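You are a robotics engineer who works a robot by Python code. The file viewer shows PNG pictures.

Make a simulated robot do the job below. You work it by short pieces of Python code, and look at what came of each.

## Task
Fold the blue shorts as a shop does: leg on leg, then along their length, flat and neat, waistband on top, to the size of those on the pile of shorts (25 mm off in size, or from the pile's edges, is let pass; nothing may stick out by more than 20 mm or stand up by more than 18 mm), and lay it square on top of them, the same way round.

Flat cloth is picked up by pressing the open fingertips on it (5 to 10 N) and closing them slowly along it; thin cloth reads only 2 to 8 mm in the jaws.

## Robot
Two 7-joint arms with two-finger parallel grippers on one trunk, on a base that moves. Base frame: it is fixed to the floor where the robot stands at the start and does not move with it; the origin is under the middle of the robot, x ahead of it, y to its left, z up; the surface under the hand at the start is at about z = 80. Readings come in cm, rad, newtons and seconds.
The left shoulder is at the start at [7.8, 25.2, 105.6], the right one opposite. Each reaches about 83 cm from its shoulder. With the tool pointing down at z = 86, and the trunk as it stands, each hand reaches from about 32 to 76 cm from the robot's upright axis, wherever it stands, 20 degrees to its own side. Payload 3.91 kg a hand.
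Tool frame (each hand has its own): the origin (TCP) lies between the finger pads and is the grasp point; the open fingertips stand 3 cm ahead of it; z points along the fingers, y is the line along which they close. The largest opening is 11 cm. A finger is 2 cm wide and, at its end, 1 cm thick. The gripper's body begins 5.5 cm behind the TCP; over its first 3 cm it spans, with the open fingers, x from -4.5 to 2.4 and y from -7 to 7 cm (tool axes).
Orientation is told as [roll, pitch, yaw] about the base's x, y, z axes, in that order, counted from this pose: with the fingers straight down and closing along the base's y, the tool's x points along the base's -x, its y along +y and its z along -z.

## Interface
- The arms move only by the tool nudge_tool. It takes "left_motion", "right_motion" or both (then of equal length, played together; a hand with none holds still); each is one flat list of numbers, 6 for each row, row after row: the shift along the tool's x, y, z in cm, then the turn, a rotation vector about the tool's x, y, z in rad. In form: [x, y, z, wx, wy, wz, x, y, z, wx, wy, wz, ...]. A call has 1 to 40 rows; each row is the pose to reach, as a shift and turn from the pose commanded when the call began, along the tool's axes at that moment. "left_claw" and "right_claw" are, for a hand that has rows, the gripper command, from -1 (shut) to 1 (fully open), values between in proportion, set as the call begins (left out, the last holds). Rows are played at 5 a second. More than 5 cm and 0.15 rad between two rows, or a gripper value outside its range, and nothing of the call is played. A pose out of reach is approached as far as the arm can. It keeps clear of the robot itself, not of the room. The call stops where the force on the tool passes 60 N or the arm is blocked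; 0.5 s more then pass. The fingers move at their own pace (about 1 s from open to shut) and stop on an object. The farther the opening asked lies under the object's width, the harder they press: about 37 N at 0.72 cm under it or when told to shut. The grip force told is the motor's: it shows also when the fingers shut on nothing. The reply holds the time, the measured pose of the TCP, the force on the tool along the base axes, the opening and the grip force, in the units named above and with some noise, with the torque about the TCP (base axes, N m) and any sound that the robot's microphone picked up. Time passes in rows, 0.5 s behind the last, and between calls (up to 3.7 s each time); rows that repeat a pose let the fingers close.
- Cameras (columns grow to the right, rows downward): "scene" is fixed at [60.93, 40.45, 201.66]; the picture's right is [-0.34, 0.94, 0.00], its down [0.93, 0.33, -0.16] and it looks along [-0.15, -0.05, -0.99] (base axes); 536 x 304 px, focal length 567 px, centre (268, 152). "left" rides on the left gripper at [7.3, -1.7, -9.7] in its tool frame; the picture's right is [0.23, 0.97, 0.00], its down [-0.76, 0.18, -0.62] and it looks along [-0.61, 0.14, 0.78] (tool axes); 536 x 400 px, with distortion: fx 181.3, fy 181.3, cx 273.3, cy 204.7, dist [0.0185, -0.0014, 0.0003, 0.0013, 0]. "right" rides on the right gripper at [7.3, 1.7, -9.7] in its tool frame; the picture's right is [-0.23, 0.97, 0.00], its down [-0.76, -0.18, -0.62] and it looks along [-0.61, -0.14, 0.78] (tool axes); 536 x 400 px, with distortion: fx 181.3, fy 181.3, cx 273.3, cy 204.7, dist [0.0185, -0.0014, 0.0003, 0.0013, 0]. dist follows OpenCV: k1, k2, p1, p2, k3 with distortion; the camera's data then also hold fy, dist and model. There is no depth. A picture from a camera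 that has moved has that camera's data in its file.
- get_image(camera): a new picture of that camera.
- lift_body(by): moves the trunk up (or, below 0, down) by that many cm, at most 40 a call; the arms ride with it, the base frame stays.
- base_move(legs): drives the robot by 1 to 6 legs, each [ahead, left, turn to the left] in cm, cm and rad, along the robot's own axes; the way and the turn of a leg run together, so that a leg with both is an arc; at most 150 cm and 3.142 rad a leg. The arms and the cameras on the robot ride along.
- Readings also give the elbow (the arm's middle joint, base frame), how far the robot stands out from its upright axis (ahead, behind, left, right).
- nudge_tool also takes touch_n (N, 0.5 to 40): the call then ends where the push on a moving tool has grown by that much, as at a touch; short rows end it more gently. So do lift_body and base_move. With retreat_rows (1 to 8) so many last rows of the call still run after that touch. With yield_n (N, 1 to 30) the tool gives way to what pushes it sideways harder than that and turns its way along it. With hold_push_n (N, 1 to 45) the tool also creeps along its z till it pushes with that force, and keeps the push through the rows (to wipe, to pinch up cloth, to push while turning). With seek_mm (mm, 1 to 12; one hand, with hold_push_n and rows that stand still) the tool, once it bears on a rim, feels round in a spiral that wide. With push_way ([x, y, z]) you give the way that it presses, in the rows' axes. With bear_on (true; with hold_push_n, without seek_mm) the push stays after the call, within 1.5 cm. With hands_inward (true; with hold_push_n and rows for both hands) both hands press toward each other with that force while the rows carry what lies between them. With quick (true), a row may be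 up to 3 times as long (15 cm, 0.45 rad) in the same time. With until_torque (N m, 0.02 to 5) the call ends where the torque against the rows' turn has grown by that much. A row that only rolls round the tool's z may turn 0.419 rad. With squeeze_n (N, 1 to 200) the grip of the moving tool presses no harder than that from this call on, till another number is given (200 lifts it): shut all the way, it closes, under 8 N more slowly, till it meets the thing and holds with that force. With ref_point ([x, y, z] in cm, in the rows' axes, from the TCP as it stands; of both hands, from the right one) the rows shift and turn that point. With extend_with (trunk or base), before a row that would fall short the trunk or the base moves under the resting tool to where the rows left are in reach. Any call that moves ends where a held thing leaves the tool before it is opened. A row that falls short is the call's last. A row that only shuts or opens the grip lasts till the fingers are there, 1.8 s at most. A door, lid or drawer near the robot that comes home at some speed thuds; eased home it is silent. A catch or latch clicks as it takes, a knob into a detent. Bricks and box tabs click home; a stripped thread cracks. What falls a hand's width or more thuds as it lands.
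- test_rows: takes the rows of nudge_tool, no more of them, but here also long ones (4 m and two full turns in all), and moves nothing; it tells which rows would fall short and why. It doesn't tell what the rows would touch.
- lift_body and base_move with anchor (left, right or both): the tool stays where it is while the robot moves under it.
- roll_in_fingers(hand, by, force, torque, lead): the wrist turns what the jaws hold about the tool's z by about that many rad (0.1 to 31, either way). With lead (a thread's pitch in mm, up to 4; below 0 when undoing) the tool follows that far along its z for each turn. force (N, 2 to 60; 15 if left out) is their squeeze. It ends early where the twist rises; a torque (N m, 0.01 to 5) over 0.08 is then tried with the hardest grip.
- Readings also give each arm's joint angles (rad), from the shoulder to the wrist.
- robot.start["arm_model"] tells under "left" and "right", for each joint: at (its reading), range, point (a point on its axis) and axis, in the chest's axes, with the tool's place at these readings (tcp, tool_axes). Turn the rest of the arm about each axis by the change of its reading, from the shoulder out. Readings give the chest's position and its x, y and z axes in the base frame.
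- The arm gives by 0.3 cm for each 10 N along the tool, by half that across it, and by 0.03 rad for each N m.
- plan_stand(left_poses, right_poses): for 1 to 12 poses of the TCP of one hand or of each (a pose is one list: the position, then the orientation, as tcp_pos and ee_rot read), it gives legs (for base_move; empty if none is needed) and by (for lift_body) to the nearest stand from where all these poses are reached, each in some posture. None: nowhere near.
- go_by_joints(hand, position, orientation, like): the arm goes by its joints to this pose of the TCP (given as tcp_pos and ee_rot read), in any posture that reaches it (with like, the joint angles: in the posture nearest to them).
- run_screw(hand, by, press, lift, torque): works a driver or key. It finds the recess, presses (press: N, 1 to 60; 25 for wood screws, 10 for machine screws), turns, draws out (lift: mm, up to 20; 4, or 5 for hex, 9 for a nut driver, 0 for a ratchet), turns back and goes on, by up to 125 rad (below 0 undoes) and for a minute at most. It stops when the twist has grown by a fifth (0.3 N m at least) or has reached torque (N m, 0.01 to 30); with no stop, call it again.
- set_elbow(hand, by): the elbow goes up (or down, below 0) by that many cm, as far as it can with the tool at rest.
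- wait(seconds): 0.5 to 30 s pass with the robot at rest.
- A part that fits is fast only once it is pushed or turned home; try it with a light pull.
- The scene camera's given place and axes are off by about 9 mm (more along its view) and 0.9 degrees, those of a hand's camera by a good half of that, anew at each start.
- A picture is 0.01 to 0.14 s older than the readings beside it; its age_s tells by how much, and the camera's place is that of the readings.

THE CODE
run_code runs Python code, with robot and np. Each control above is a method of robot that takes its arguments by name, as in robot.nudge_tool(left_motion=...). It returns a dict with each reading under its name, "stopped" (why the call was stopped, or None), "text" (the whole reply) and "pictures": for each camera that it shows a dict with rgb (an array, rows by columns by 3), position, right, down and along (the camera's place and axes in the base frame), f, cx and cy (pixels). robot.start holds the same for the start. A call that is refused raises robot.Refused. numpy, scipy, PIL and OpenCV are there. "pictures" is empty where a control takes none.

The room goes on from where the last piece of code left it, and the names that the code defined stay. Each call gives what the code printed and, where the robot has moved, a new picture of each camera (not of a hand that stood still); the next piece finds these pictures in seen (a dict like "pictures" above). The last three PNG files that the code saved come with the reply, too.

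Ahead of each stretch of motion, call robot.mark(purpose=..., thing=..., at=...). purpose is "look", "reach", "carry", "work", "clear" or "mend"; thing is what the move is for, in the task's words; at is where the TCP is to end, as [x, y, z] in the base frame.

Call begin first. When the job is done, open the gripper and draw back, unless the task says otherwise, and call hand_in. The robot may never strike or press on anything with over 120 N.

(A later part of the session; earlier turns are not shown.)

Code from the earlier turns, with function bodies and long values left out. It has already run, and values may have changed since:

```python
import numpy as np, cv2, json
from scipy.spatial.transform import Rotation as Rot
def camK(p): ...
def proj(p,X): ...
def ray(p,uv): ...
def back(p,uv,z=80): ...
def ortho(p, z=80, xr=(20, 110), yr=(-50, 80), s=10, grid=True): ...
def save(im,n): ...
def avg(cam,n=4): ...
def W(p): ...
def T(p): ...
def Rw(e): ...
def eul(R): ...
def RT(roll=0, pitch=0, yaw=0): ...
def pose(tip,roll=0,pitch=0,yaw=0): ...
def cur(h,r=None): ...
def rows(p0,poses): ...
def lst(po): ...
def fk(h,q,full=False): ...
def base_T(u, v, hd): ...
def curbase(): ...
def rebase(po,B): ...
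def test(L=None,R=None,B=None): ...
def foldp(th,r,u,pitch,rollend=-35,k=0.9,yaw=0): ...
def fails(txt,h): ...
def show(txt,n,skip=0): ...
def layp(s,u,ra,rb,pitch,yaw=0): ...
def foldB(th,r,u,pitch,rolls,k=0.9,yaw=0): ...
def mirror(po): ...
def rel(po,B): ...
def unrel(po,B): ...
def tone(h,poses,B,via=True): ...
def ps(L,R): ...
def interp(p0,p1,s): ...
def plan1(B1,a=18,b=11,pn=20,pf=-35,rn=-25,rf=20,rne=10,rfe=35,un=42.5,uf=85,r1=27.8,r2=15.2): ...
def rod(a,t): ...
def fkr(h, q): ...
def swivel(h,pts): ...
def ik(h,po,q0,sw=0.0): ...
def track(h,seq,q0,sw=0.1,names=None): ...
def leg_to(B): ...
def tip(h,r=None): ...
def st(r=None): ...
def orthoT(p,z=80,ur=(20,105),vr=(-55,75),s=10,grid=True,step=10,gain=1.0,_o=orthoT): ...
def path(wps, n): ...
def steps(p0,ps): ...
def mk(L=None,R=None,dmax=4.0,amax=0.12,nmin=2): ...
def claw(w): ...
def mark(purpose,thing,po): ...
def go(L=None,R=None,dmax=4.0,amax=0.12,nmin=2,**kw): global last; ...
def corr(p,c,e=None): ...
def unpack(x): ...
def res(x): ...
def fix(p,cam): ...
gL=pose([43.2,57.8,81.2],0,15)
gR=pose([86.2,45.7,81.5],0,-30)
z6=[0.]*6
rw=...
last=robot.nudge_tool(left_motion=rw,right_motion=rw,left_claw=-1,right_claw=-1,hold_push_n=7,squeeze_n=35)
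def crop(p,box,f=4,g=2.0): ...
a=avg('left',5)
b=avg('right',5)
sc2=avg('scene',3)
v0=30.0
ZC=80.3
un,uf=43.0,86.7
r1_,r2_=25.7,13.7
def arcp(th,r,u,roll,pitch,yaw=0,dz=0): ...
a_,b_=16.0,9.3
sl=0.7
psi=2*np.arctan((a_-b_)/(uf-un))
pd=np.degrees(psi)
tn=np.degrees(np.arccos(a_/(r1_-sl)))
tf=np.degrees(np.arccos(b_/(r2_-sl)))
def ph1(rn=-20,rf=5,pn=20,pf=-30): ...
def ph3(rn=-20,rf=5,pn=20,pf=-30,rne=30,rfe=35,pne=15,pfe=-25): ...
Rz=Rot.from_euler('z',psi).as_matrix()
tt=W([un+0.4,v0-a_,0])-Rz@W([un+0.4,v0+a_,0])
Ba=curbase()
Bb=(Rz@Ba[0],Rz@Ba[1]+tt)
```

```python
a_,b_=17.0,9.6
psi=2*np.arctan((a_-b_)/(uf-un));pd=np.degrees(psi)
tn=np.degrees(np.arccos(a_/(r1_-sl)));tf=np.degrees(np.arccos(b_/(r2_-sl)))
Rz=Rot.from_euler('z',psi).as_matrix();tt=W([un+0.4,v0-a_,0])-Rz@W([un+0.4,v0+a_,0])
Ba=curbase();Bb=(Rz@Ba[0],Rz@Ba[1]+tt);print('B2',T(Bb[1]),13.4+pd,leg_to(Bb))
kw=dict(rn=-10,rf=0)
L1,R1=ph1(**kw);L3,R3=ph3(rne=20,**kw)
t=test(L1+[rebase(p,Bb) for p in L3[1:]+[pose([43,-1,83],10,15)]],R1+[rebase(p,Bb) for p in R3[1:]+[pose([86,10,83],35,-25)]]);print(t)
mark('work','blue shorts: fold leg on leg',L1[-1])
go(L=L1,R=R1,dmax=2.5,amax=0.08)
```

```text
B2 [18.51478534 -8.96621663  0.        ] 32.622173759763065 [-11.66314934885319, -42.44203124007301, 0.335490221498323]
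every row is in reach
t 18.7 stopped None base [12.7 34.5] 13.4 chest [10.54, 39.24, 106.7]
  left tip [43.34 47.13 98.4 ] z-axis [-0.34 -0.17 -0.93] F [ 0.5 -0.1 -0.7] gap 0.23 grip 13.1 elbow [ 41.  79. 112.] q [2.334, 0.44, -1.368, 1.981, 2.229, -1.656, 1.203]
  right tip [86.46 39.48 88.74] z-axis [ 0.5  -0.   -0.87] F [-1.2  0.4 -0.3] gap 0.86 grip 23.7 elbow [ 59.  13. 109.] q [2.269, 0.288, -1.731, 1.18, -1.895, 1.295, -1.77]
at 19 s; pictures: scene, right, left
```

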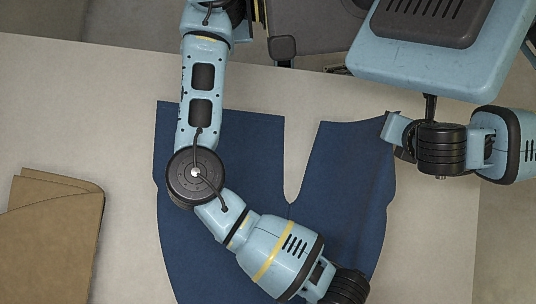

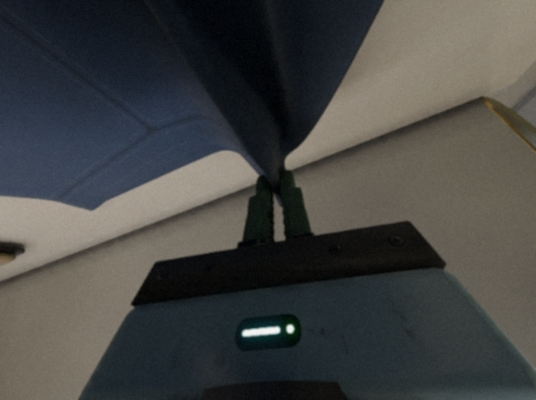

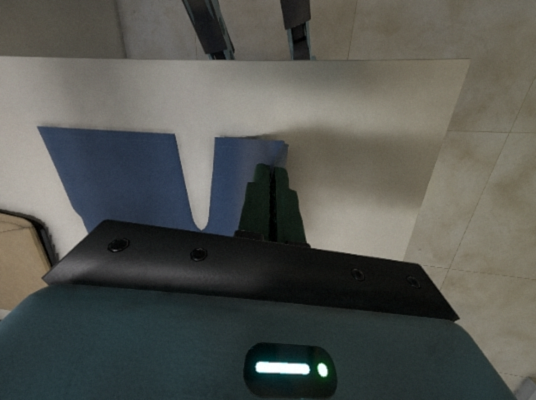

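```python
mark('work','blue shorts: fold leg on leg',L3[0])
last=robot.base_move(legs=[leg_to(Bb)]);st()
a=avg('left',4);b=avg('right',4);c=avg('scene',2)
save(orthoT(fix(c,'scene'),z=80.2,s=14,ur=(28,90),vr=(-35,62),gain=1.3,step=5),'a.png')
save(orthoT(fix(a,'left'),z=80.2,s=14,ur=(28,100),vr=(-45,62),gain=1.5,step=5),'b.png')
save(orthoT(fix(b,'right'),z=80.2,s=14,ur=(50,102),vr=(-45,62),gain=1.5,step=5),'c.png')
```

```text
t 27.1 stopped stopped in leg 1: the robot was blocked (the scanner: something stands in the base's way); the commanded pose is now the measured one base [17.8 -6.2] 31.8 chest [23.2, 2.07, 106.68]
  left tip [43.23 15.26 98.38] z-axis [-0.27 -0.27 -0.93] F [ 0.6 -0.1 -0.6] gap 0.23 grip 13.4 elbow [ 31.  45. 112.] q [2.334, 0.44, -1.368, 1.981, 2.229, -1.656, 1.201]
  right tip [86.59 21.41 88.74] z-axis [ 0.48  0.15 -0.87] F [-1.2  0.3 -0.4] gap 0.82 grip 23.4 elbow [ 69. -12. 109.] q [2.269, 0.286, -1.731, 1.18, -1.895, 1.295, -1.77]
at 27 s; pictures: scene, right, left, a.png, b.png, c.png
```

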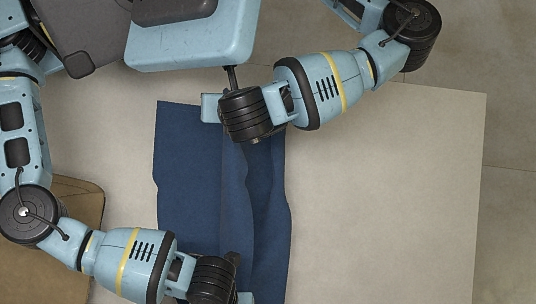

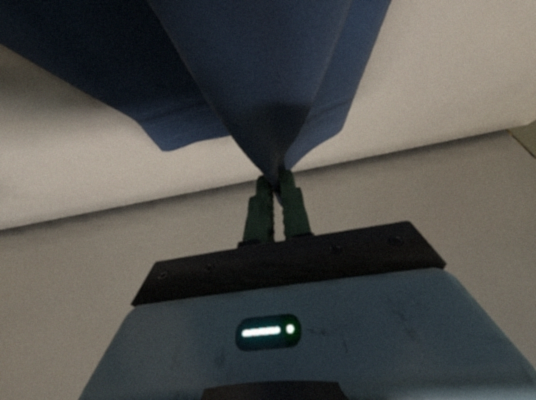

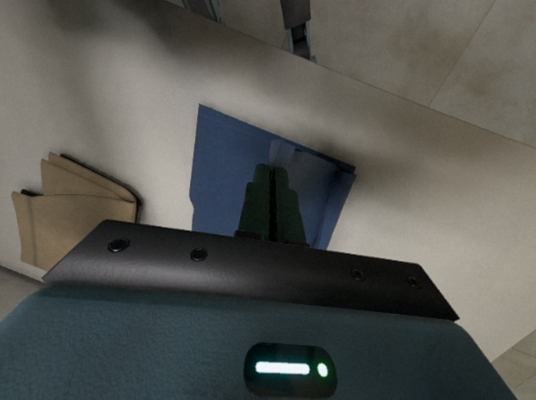

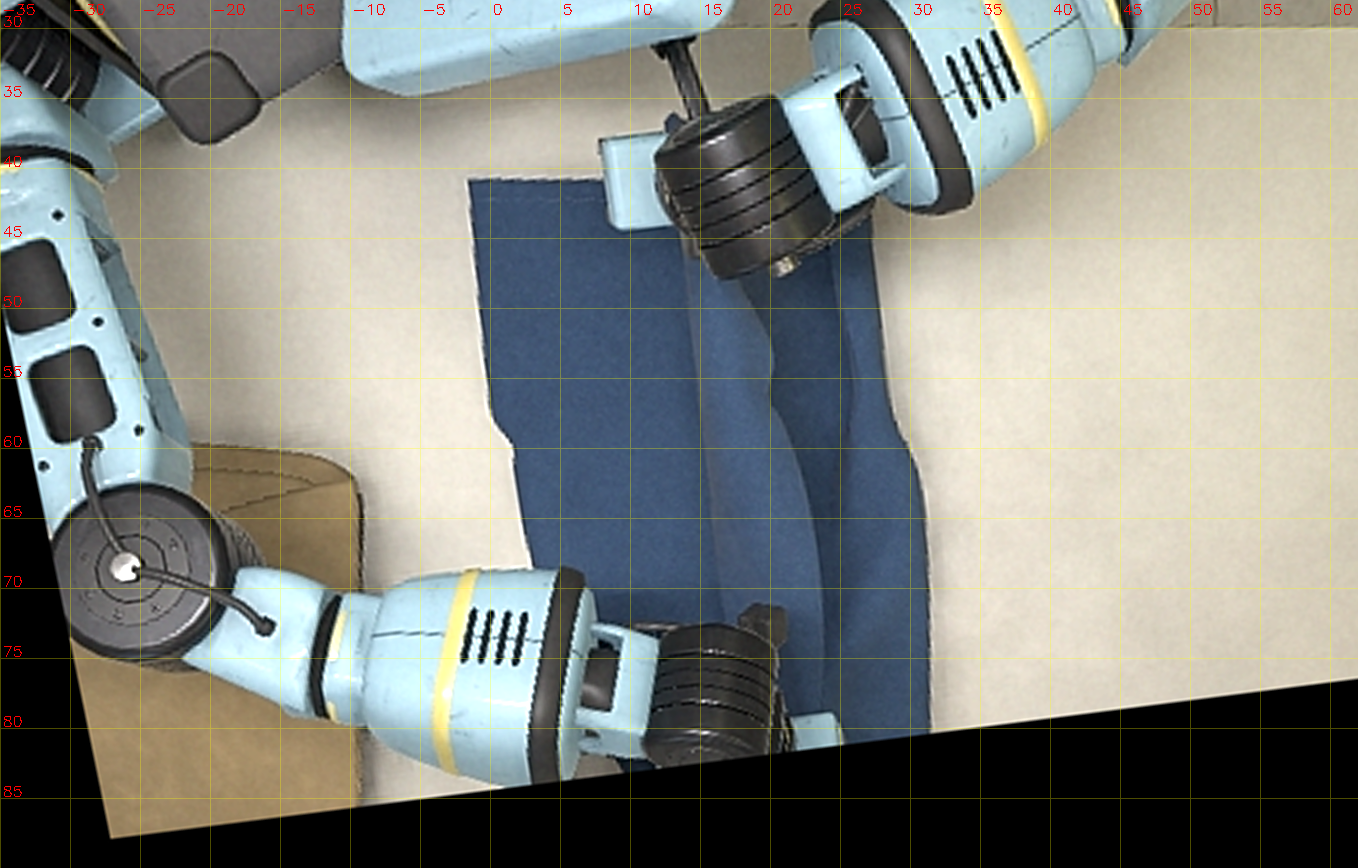

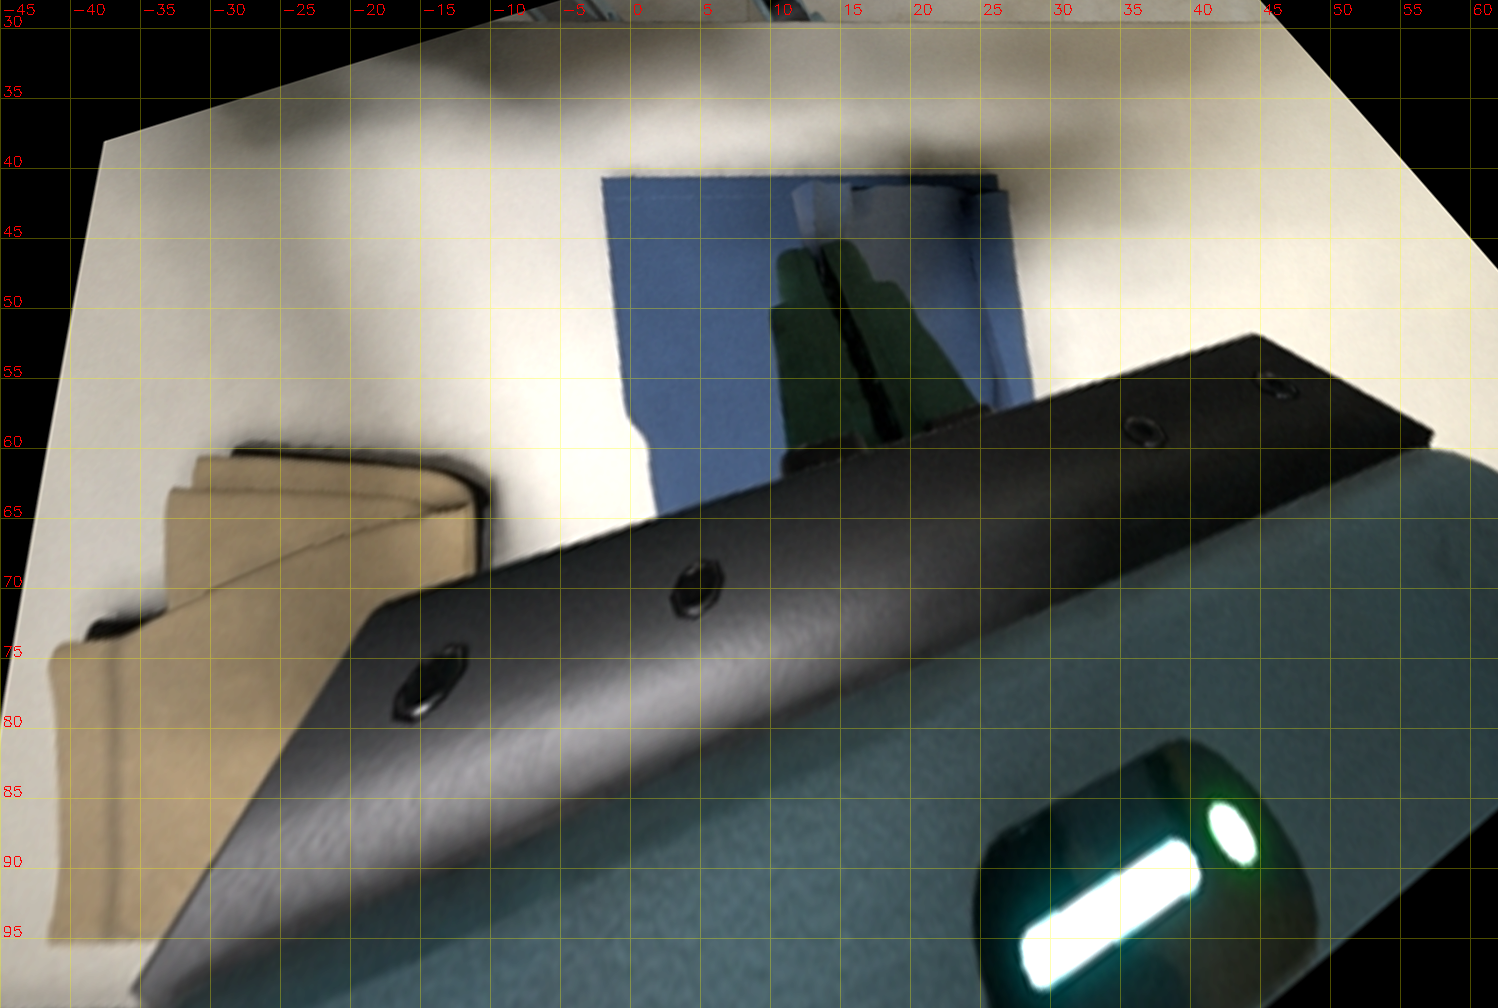

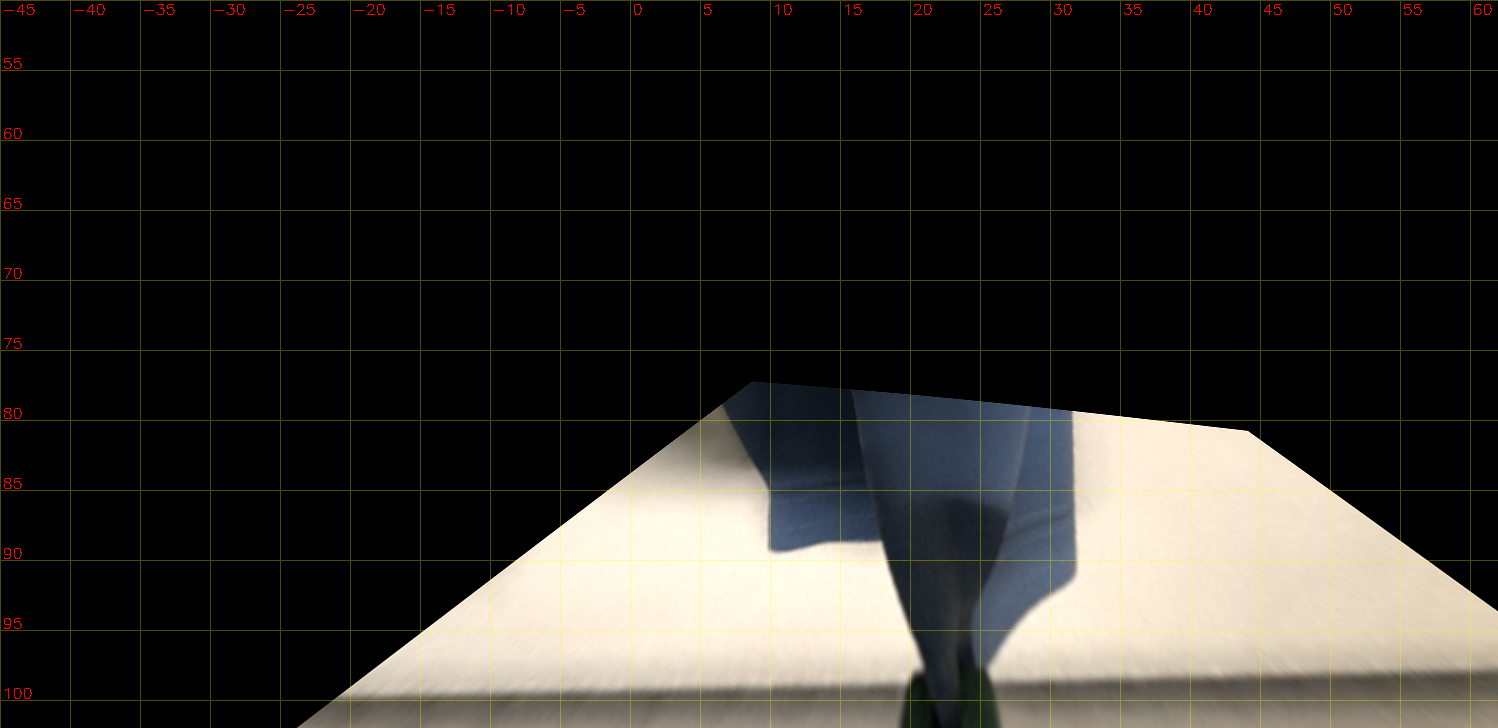

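```python
l3,r3,sc3=a,b,c
v0=29.8
def endarc(h,r,u,rolls,pitches,zend):
    t=tip(h);th0=np.degrees(np.arctan2(t[2]-ZC,t[1]-v0));r0_=np.hypot(t[2]-ZC,t[1]-v0)
    the=180-np.degrees(np.arcsin((zend-ZC)/r));out=[]
    for s in (0.25,0.5,0.75,1):
        out.append(arcp(th0+(the-th0)*s,r0_+(r-r0_)*min(1,s*1.1),t[0]+(u-t[0])*s,rolls[0]+(rolls[1]-rolls[0])*s,pitches[0]+(pitches[1]-pitches[0])*s,9*(1-s)))
    return out
for rne in (25,20,15,10):
    L3=endarc('left',25.3,42.6,(-15,rne),(16,15),81.9);R3=endarc('right',13.5,86.6,(9,35),(-28,-25),82.0)
    t=test(L3,R3);print(rne,t)
    if 'every' in t: break
print(test(L3+[pose([43,-2,82],-10,15)],R3+[pose([86,9,82],-5,-25)]))
mark('work','blue shorts: fold leg on leg',L3[-1])
go(L=L3,R=R3,dmax=2.2,amax=0.08)
a=avg('left',4);b=avg('right',4);c=avg('scene',2)
save(orthoT(fix(c,'scene'),z=80.2,s=14,ur=(28,90),vr=(-35,62),gain=1.3,step=5),'a.png')
save(np.hstack([crop(a,(100,40,500,300),2,1.6),crop(b,(100,0,500,260),2,1.6)]),'b.png')
```

```text
25 every row is in reach
every row is in reach
t 31.0 stopped None base [17.8 -6.2] 31.8 chest [23.17, 2.06, 106.8]
  left tip [42.6   4.54 81.88] z-axis [-0.26  0.41 -0.87] F [ 1.2  0.2 -0.1] gap 0.23 grip 12.6 elbow [ 44.  26. 102.] q [2.032, -0.262, -1.648, 1.808, 1.724, -1.984, 1.634]
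  right tip [86.5  16.38 81.98] z-axis [ 0.42  0.52 -0.75] F [-2.4  0.3 -0.4] gap 0.82 grip 23.7 elbow [ 71. -25. 103.] q [2.042, 0.684, -1.649, 1.585, -2.145, 0.855, -1.323]
at 31 s; pictures: scene, right, left, a.png, b.png
```

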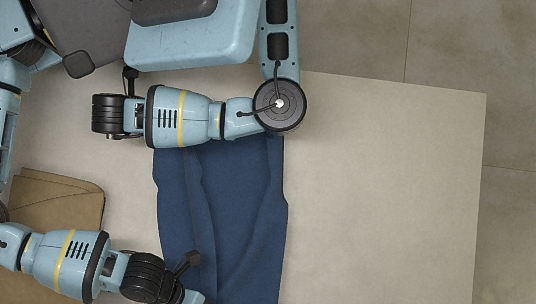

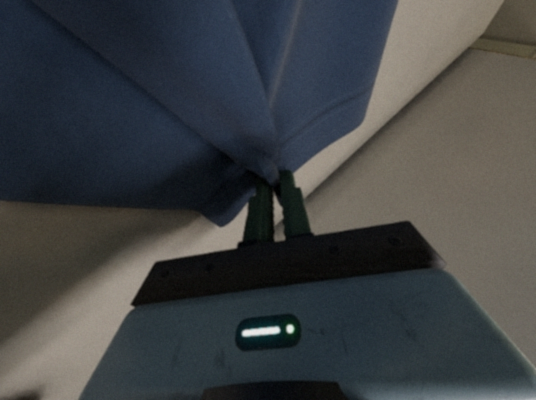

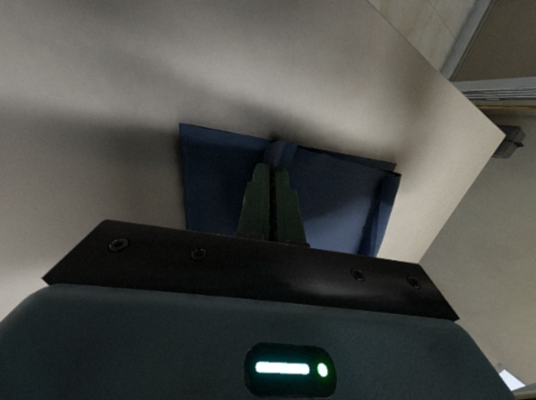

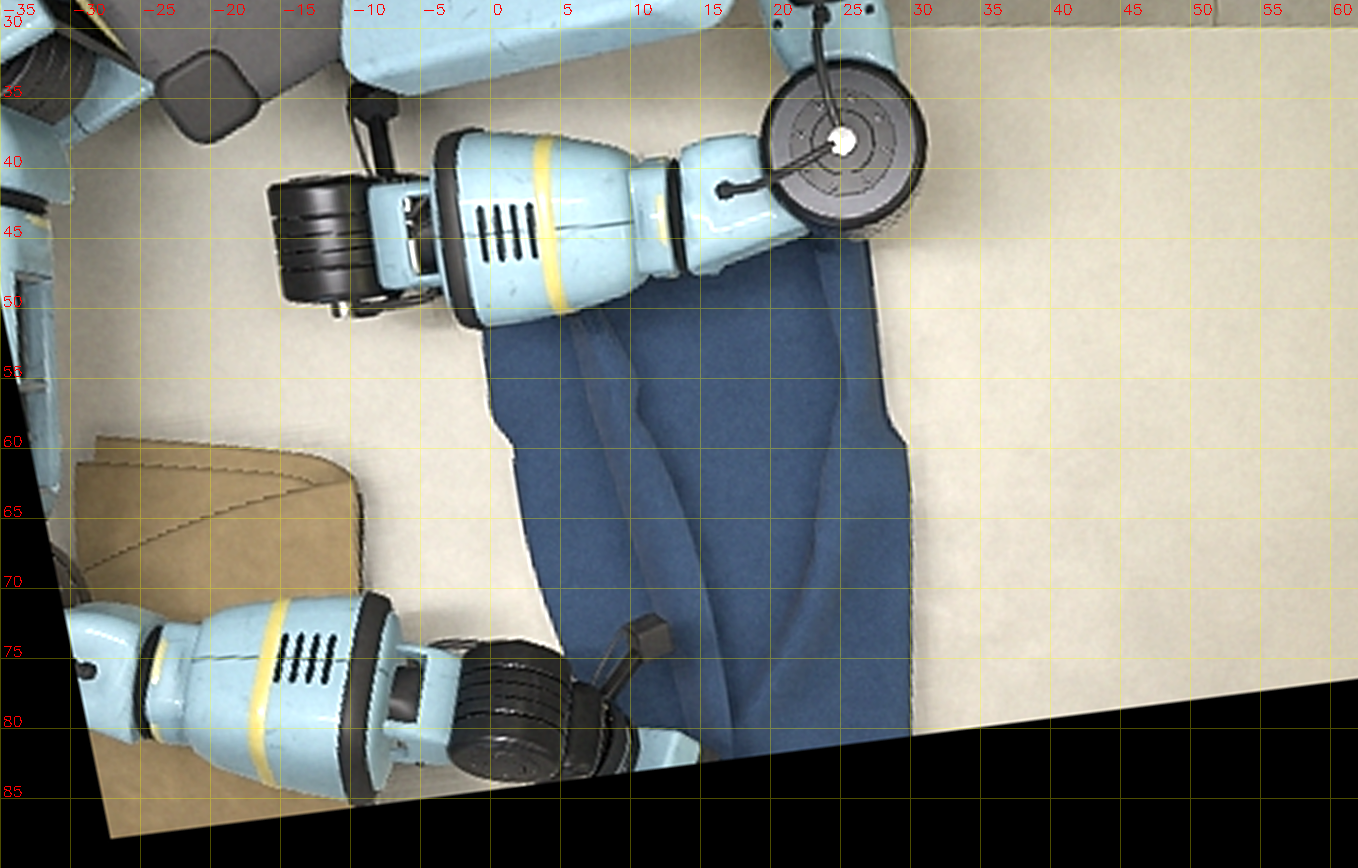

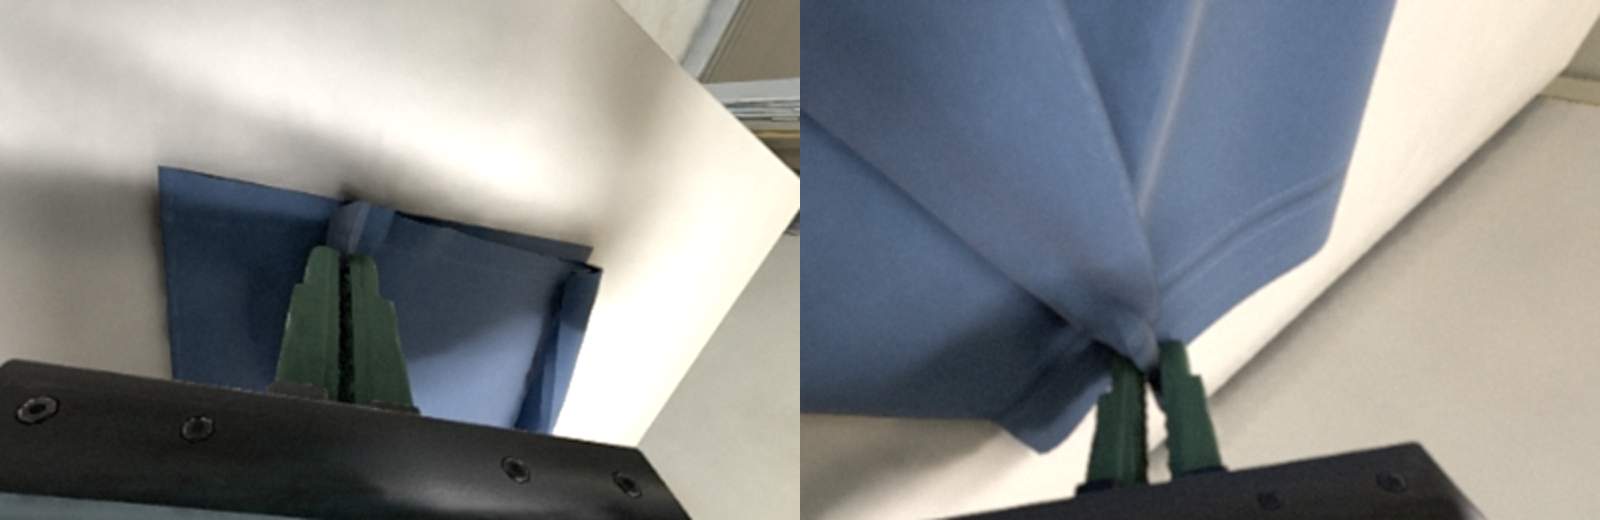

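```python
oL=pose([42.6,4.4,82.1],8,15);oR=pose([86.5,16.2,82.4],12,-25)
mark('clear','blue shorts: let go and roll the edge out',pose([42.6,-2.7,82],-5,15))
go(L=[oL],R=[oR],amax=0.11,nmin=4,left_claw=claw(4.5),right_claw=claw(4.5))
a=avg('left',4);b=avg('right',4);c=avg('scene',2)
save(orthoT(fix(c,'scene'),z=80.2,s=14,ur=(28,90),vr=(-35,62),gain=1.3,step=5),'a.png')
save(np.hstack([crop(a,(100,40,500,300),2,1.6),crop(b,(100,0,500,260),2,1.6)]),'b.png')
```

```text
t 32.6 stopped None base [17.8 -6.2] 31.8 chest [23.23, 2.08, 106.51]
  left tip [42.56  4.45 82.11] z-axis [-0.26  0.13 -0.96] F [ 0.2 -0.4  0.2] gap 4.49 grip 0.0 elbow [ 42.  32. 106.] q [2.159, -0.086, -1.651, 1.946, 1.805, -1.644, 1.496]
  right tip [86.65 16.19 82.39] z-axis [ 0.42  0.19 -0.88] F [-0.1  0.4  0.1] gap 4.52 grip 0.1 elbow [ 71. -18. 106.] q [2.171, 0.478, -1.726, 1.384, -1.962, 1.206, -1.527]
at 33 s; pictures: scene, right, left, a.png, b.png
```

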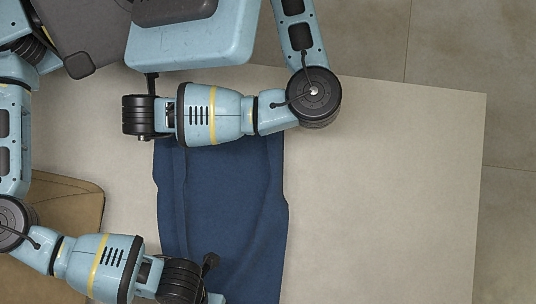

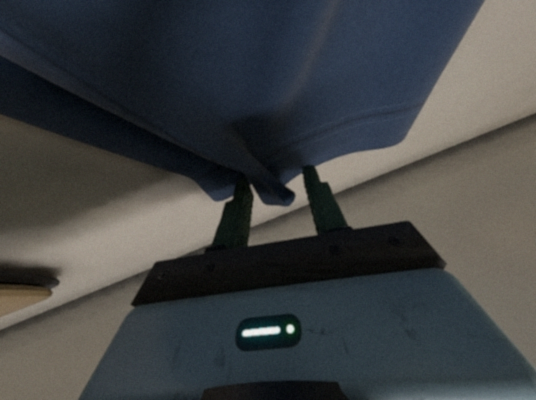

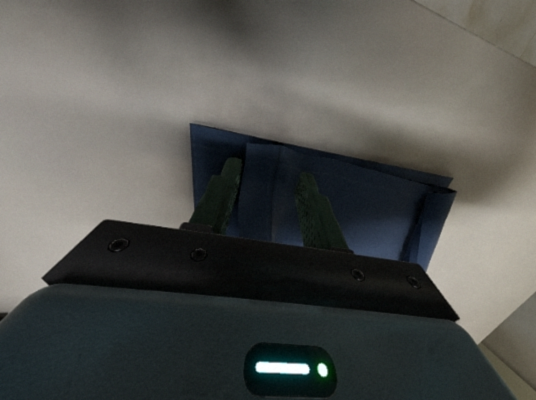

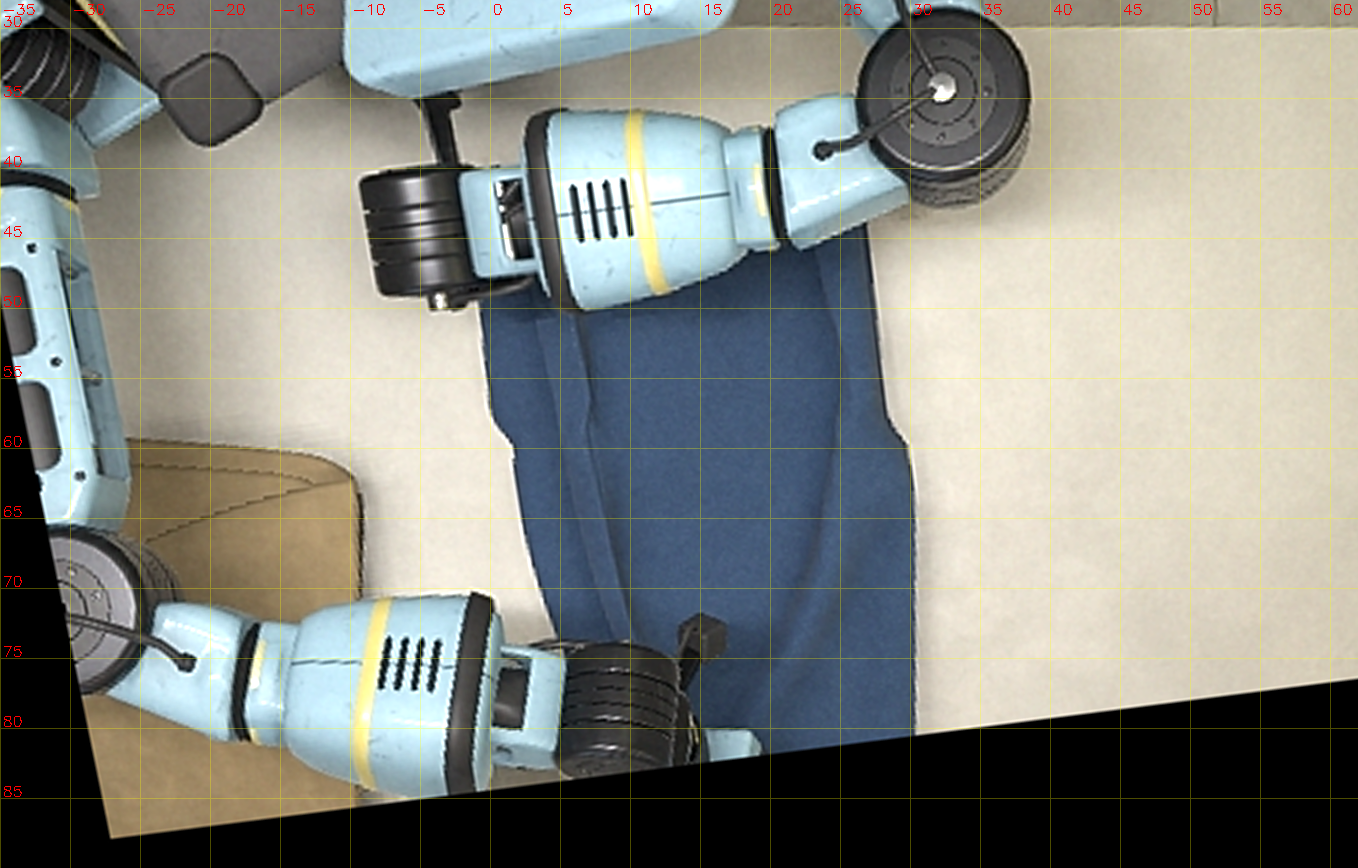

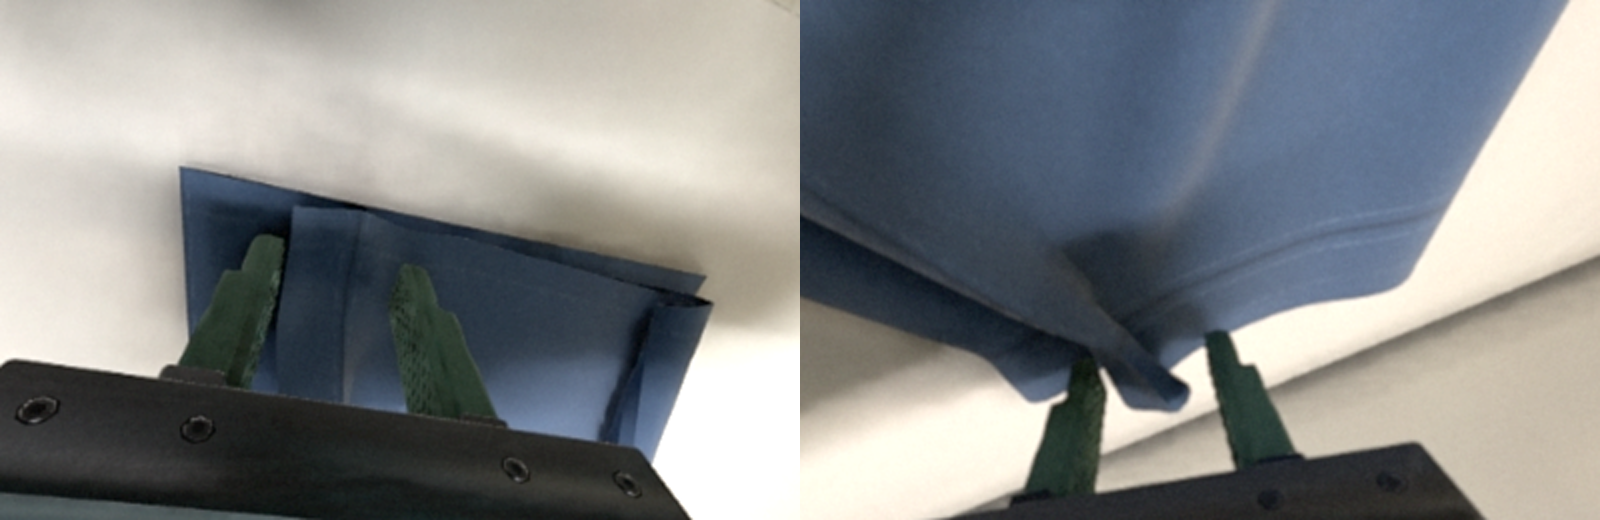

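```python
sL=[pose([42.6,2.8,81.7],-6,15),pose([42.6,-1,81.6],-10,15),pose([42.6,-3.2,81.8],-10,15)]
sR=[pose([86.7,14.8,82.1],-4,-25),pose([86.7,11,82.0],-8,-25),pose([86.7,8.6,82.2],-8,-25)]
mark('work','blue shorts: roll the side edge out',sL[-1])
go(L=sL,R=sR,dmax=1.2,amax=0.1)
a=avg('left',4);b=avg('right',4);c=avg('scene',2)
save(orthoT(fix(c,'scene'),z=80.2,s=14,ur=(28,90),vr=(-35,62),gain=1.3,step=5),'a.png')
save(np.hstack([crop(a,(100,40,500,300),2,1.6),crop(b,(100,0,500,260),2,1.6)]),'b.png')
```

```text
t 36.8 stopped None base [17.8 -6.2] 31.8 chest [23.24, 2.06, 106.65]
  left tip [42.63 -3.26 81.77] z-axis [-0.26 -0.16 -0.95] F [ 0.2 -0.1 -0.1] gap 4.49 grip 0.1 elbow [ 43.  31. 102.] q [2.026, -0.119, -1.583, 1.915, 1.745, -1.471, 1.449]
  right tip [86.59  8.57 82.19] z-axis [ 0.42 -0.12 -0.9 ] F [-0.1  0.   0.4] gap 4.52 grip 0.1 elbow [ 71. -18. 108.] q [2.244, 0.483, -1.847, 1.407, -1.895, 1.456, -1.649]
at 37 s; pictures: scene, right, left, a.png, b.png
```

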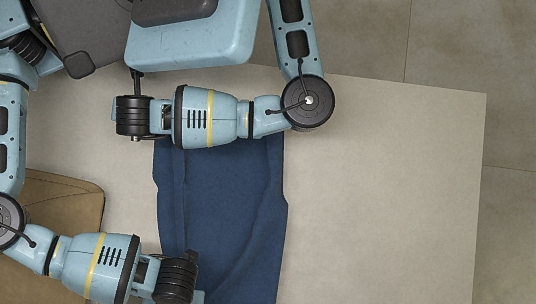

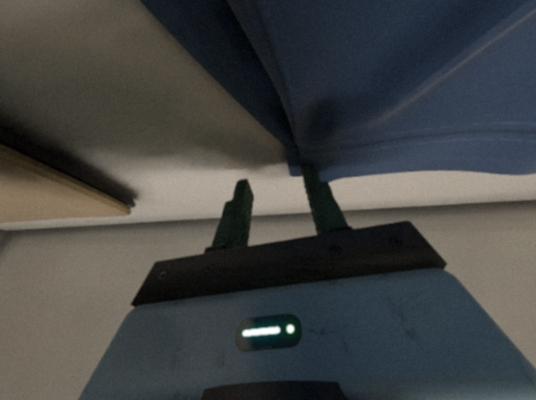

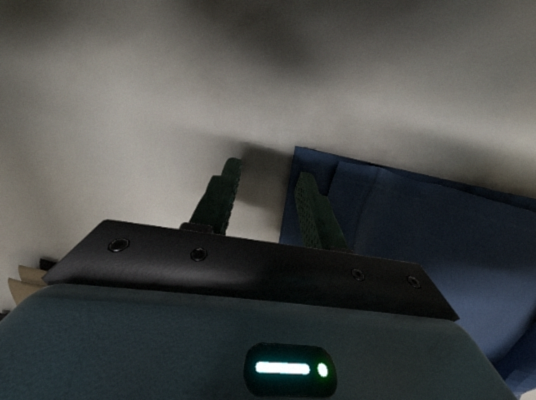

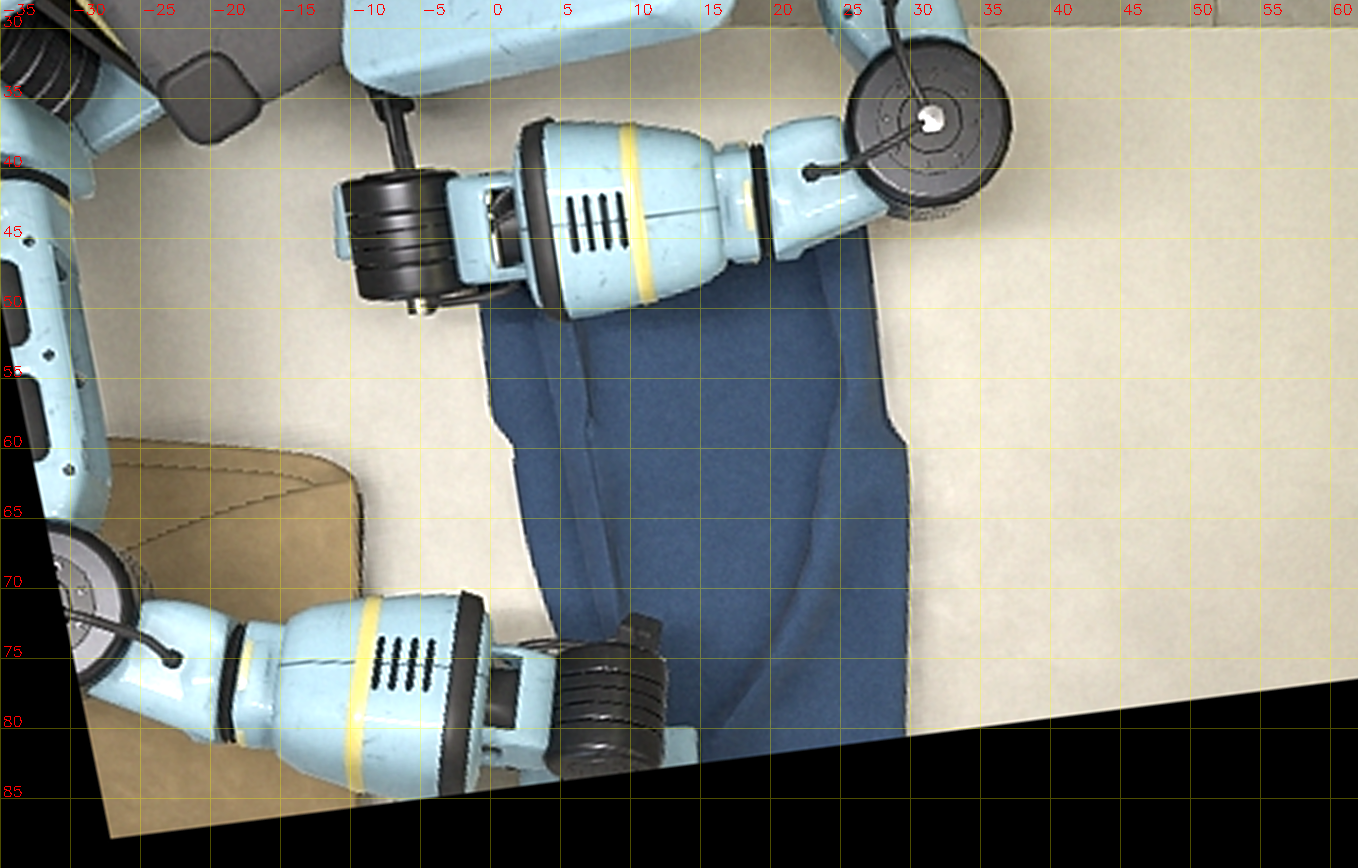

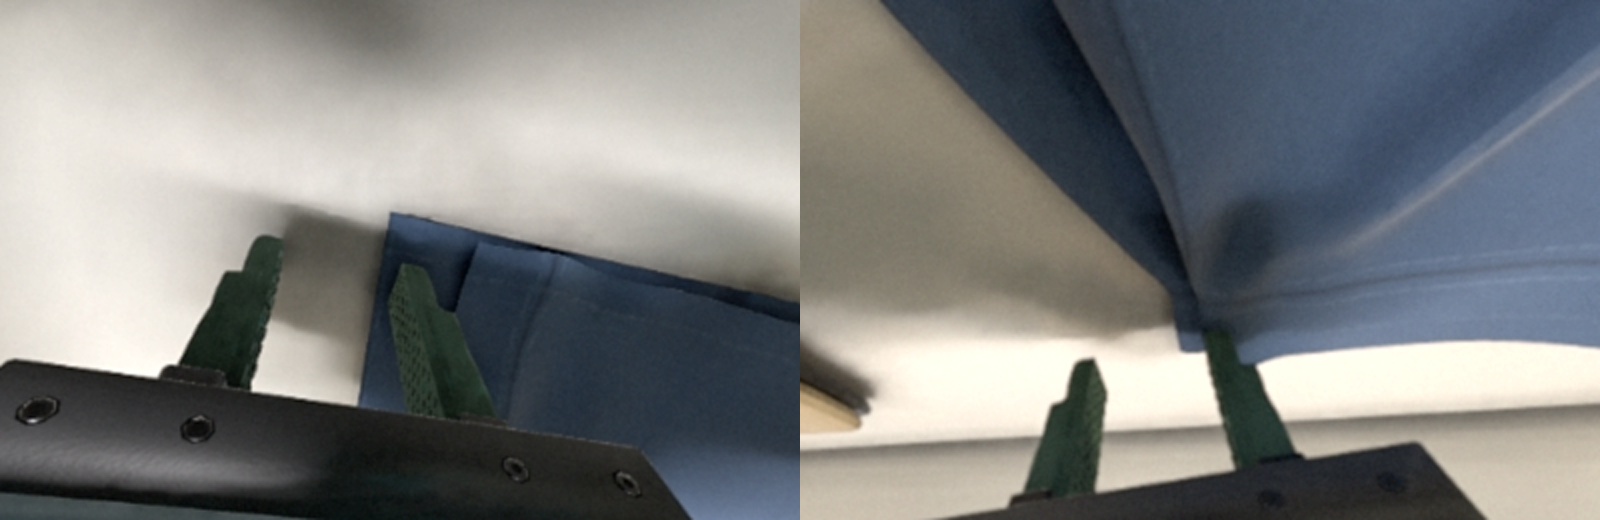

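```python
l4=avg('left',16);r4=avg('right',12);sc4=avg('scene',10)
def enh(im,f=5,lo=None,hi=None):
    g=im.astype(float)
    gr=g.mean(2);blue=(g[...,2]>g[...,0]*1.15)
    lo=np.percentile(gr[blue],0.5) if lo is None else lo;hi=np.percentile(gr[blue],99.5)*1.1 if hi is None else hi
    o=np.clip((g-lo*0.7)/(hi*1.25-lo*0.7),0,1)**0.9*255
    return cv2.resize(o.astype(np.uint8),None,fx=f,fy=f,interpolation=cv2.INTER_CUBIC)
save(enh(l4['rgb'][130:400,270:536],5),'a.png')
save(enh(r4['rgb'][0:220,130:536],3.8),'b.png')
save(enh(sc4['rgb'][110:304,130:310],6),'c.png')
```

```text
at 37 s; pictures: a.png, b.png, c.png
```

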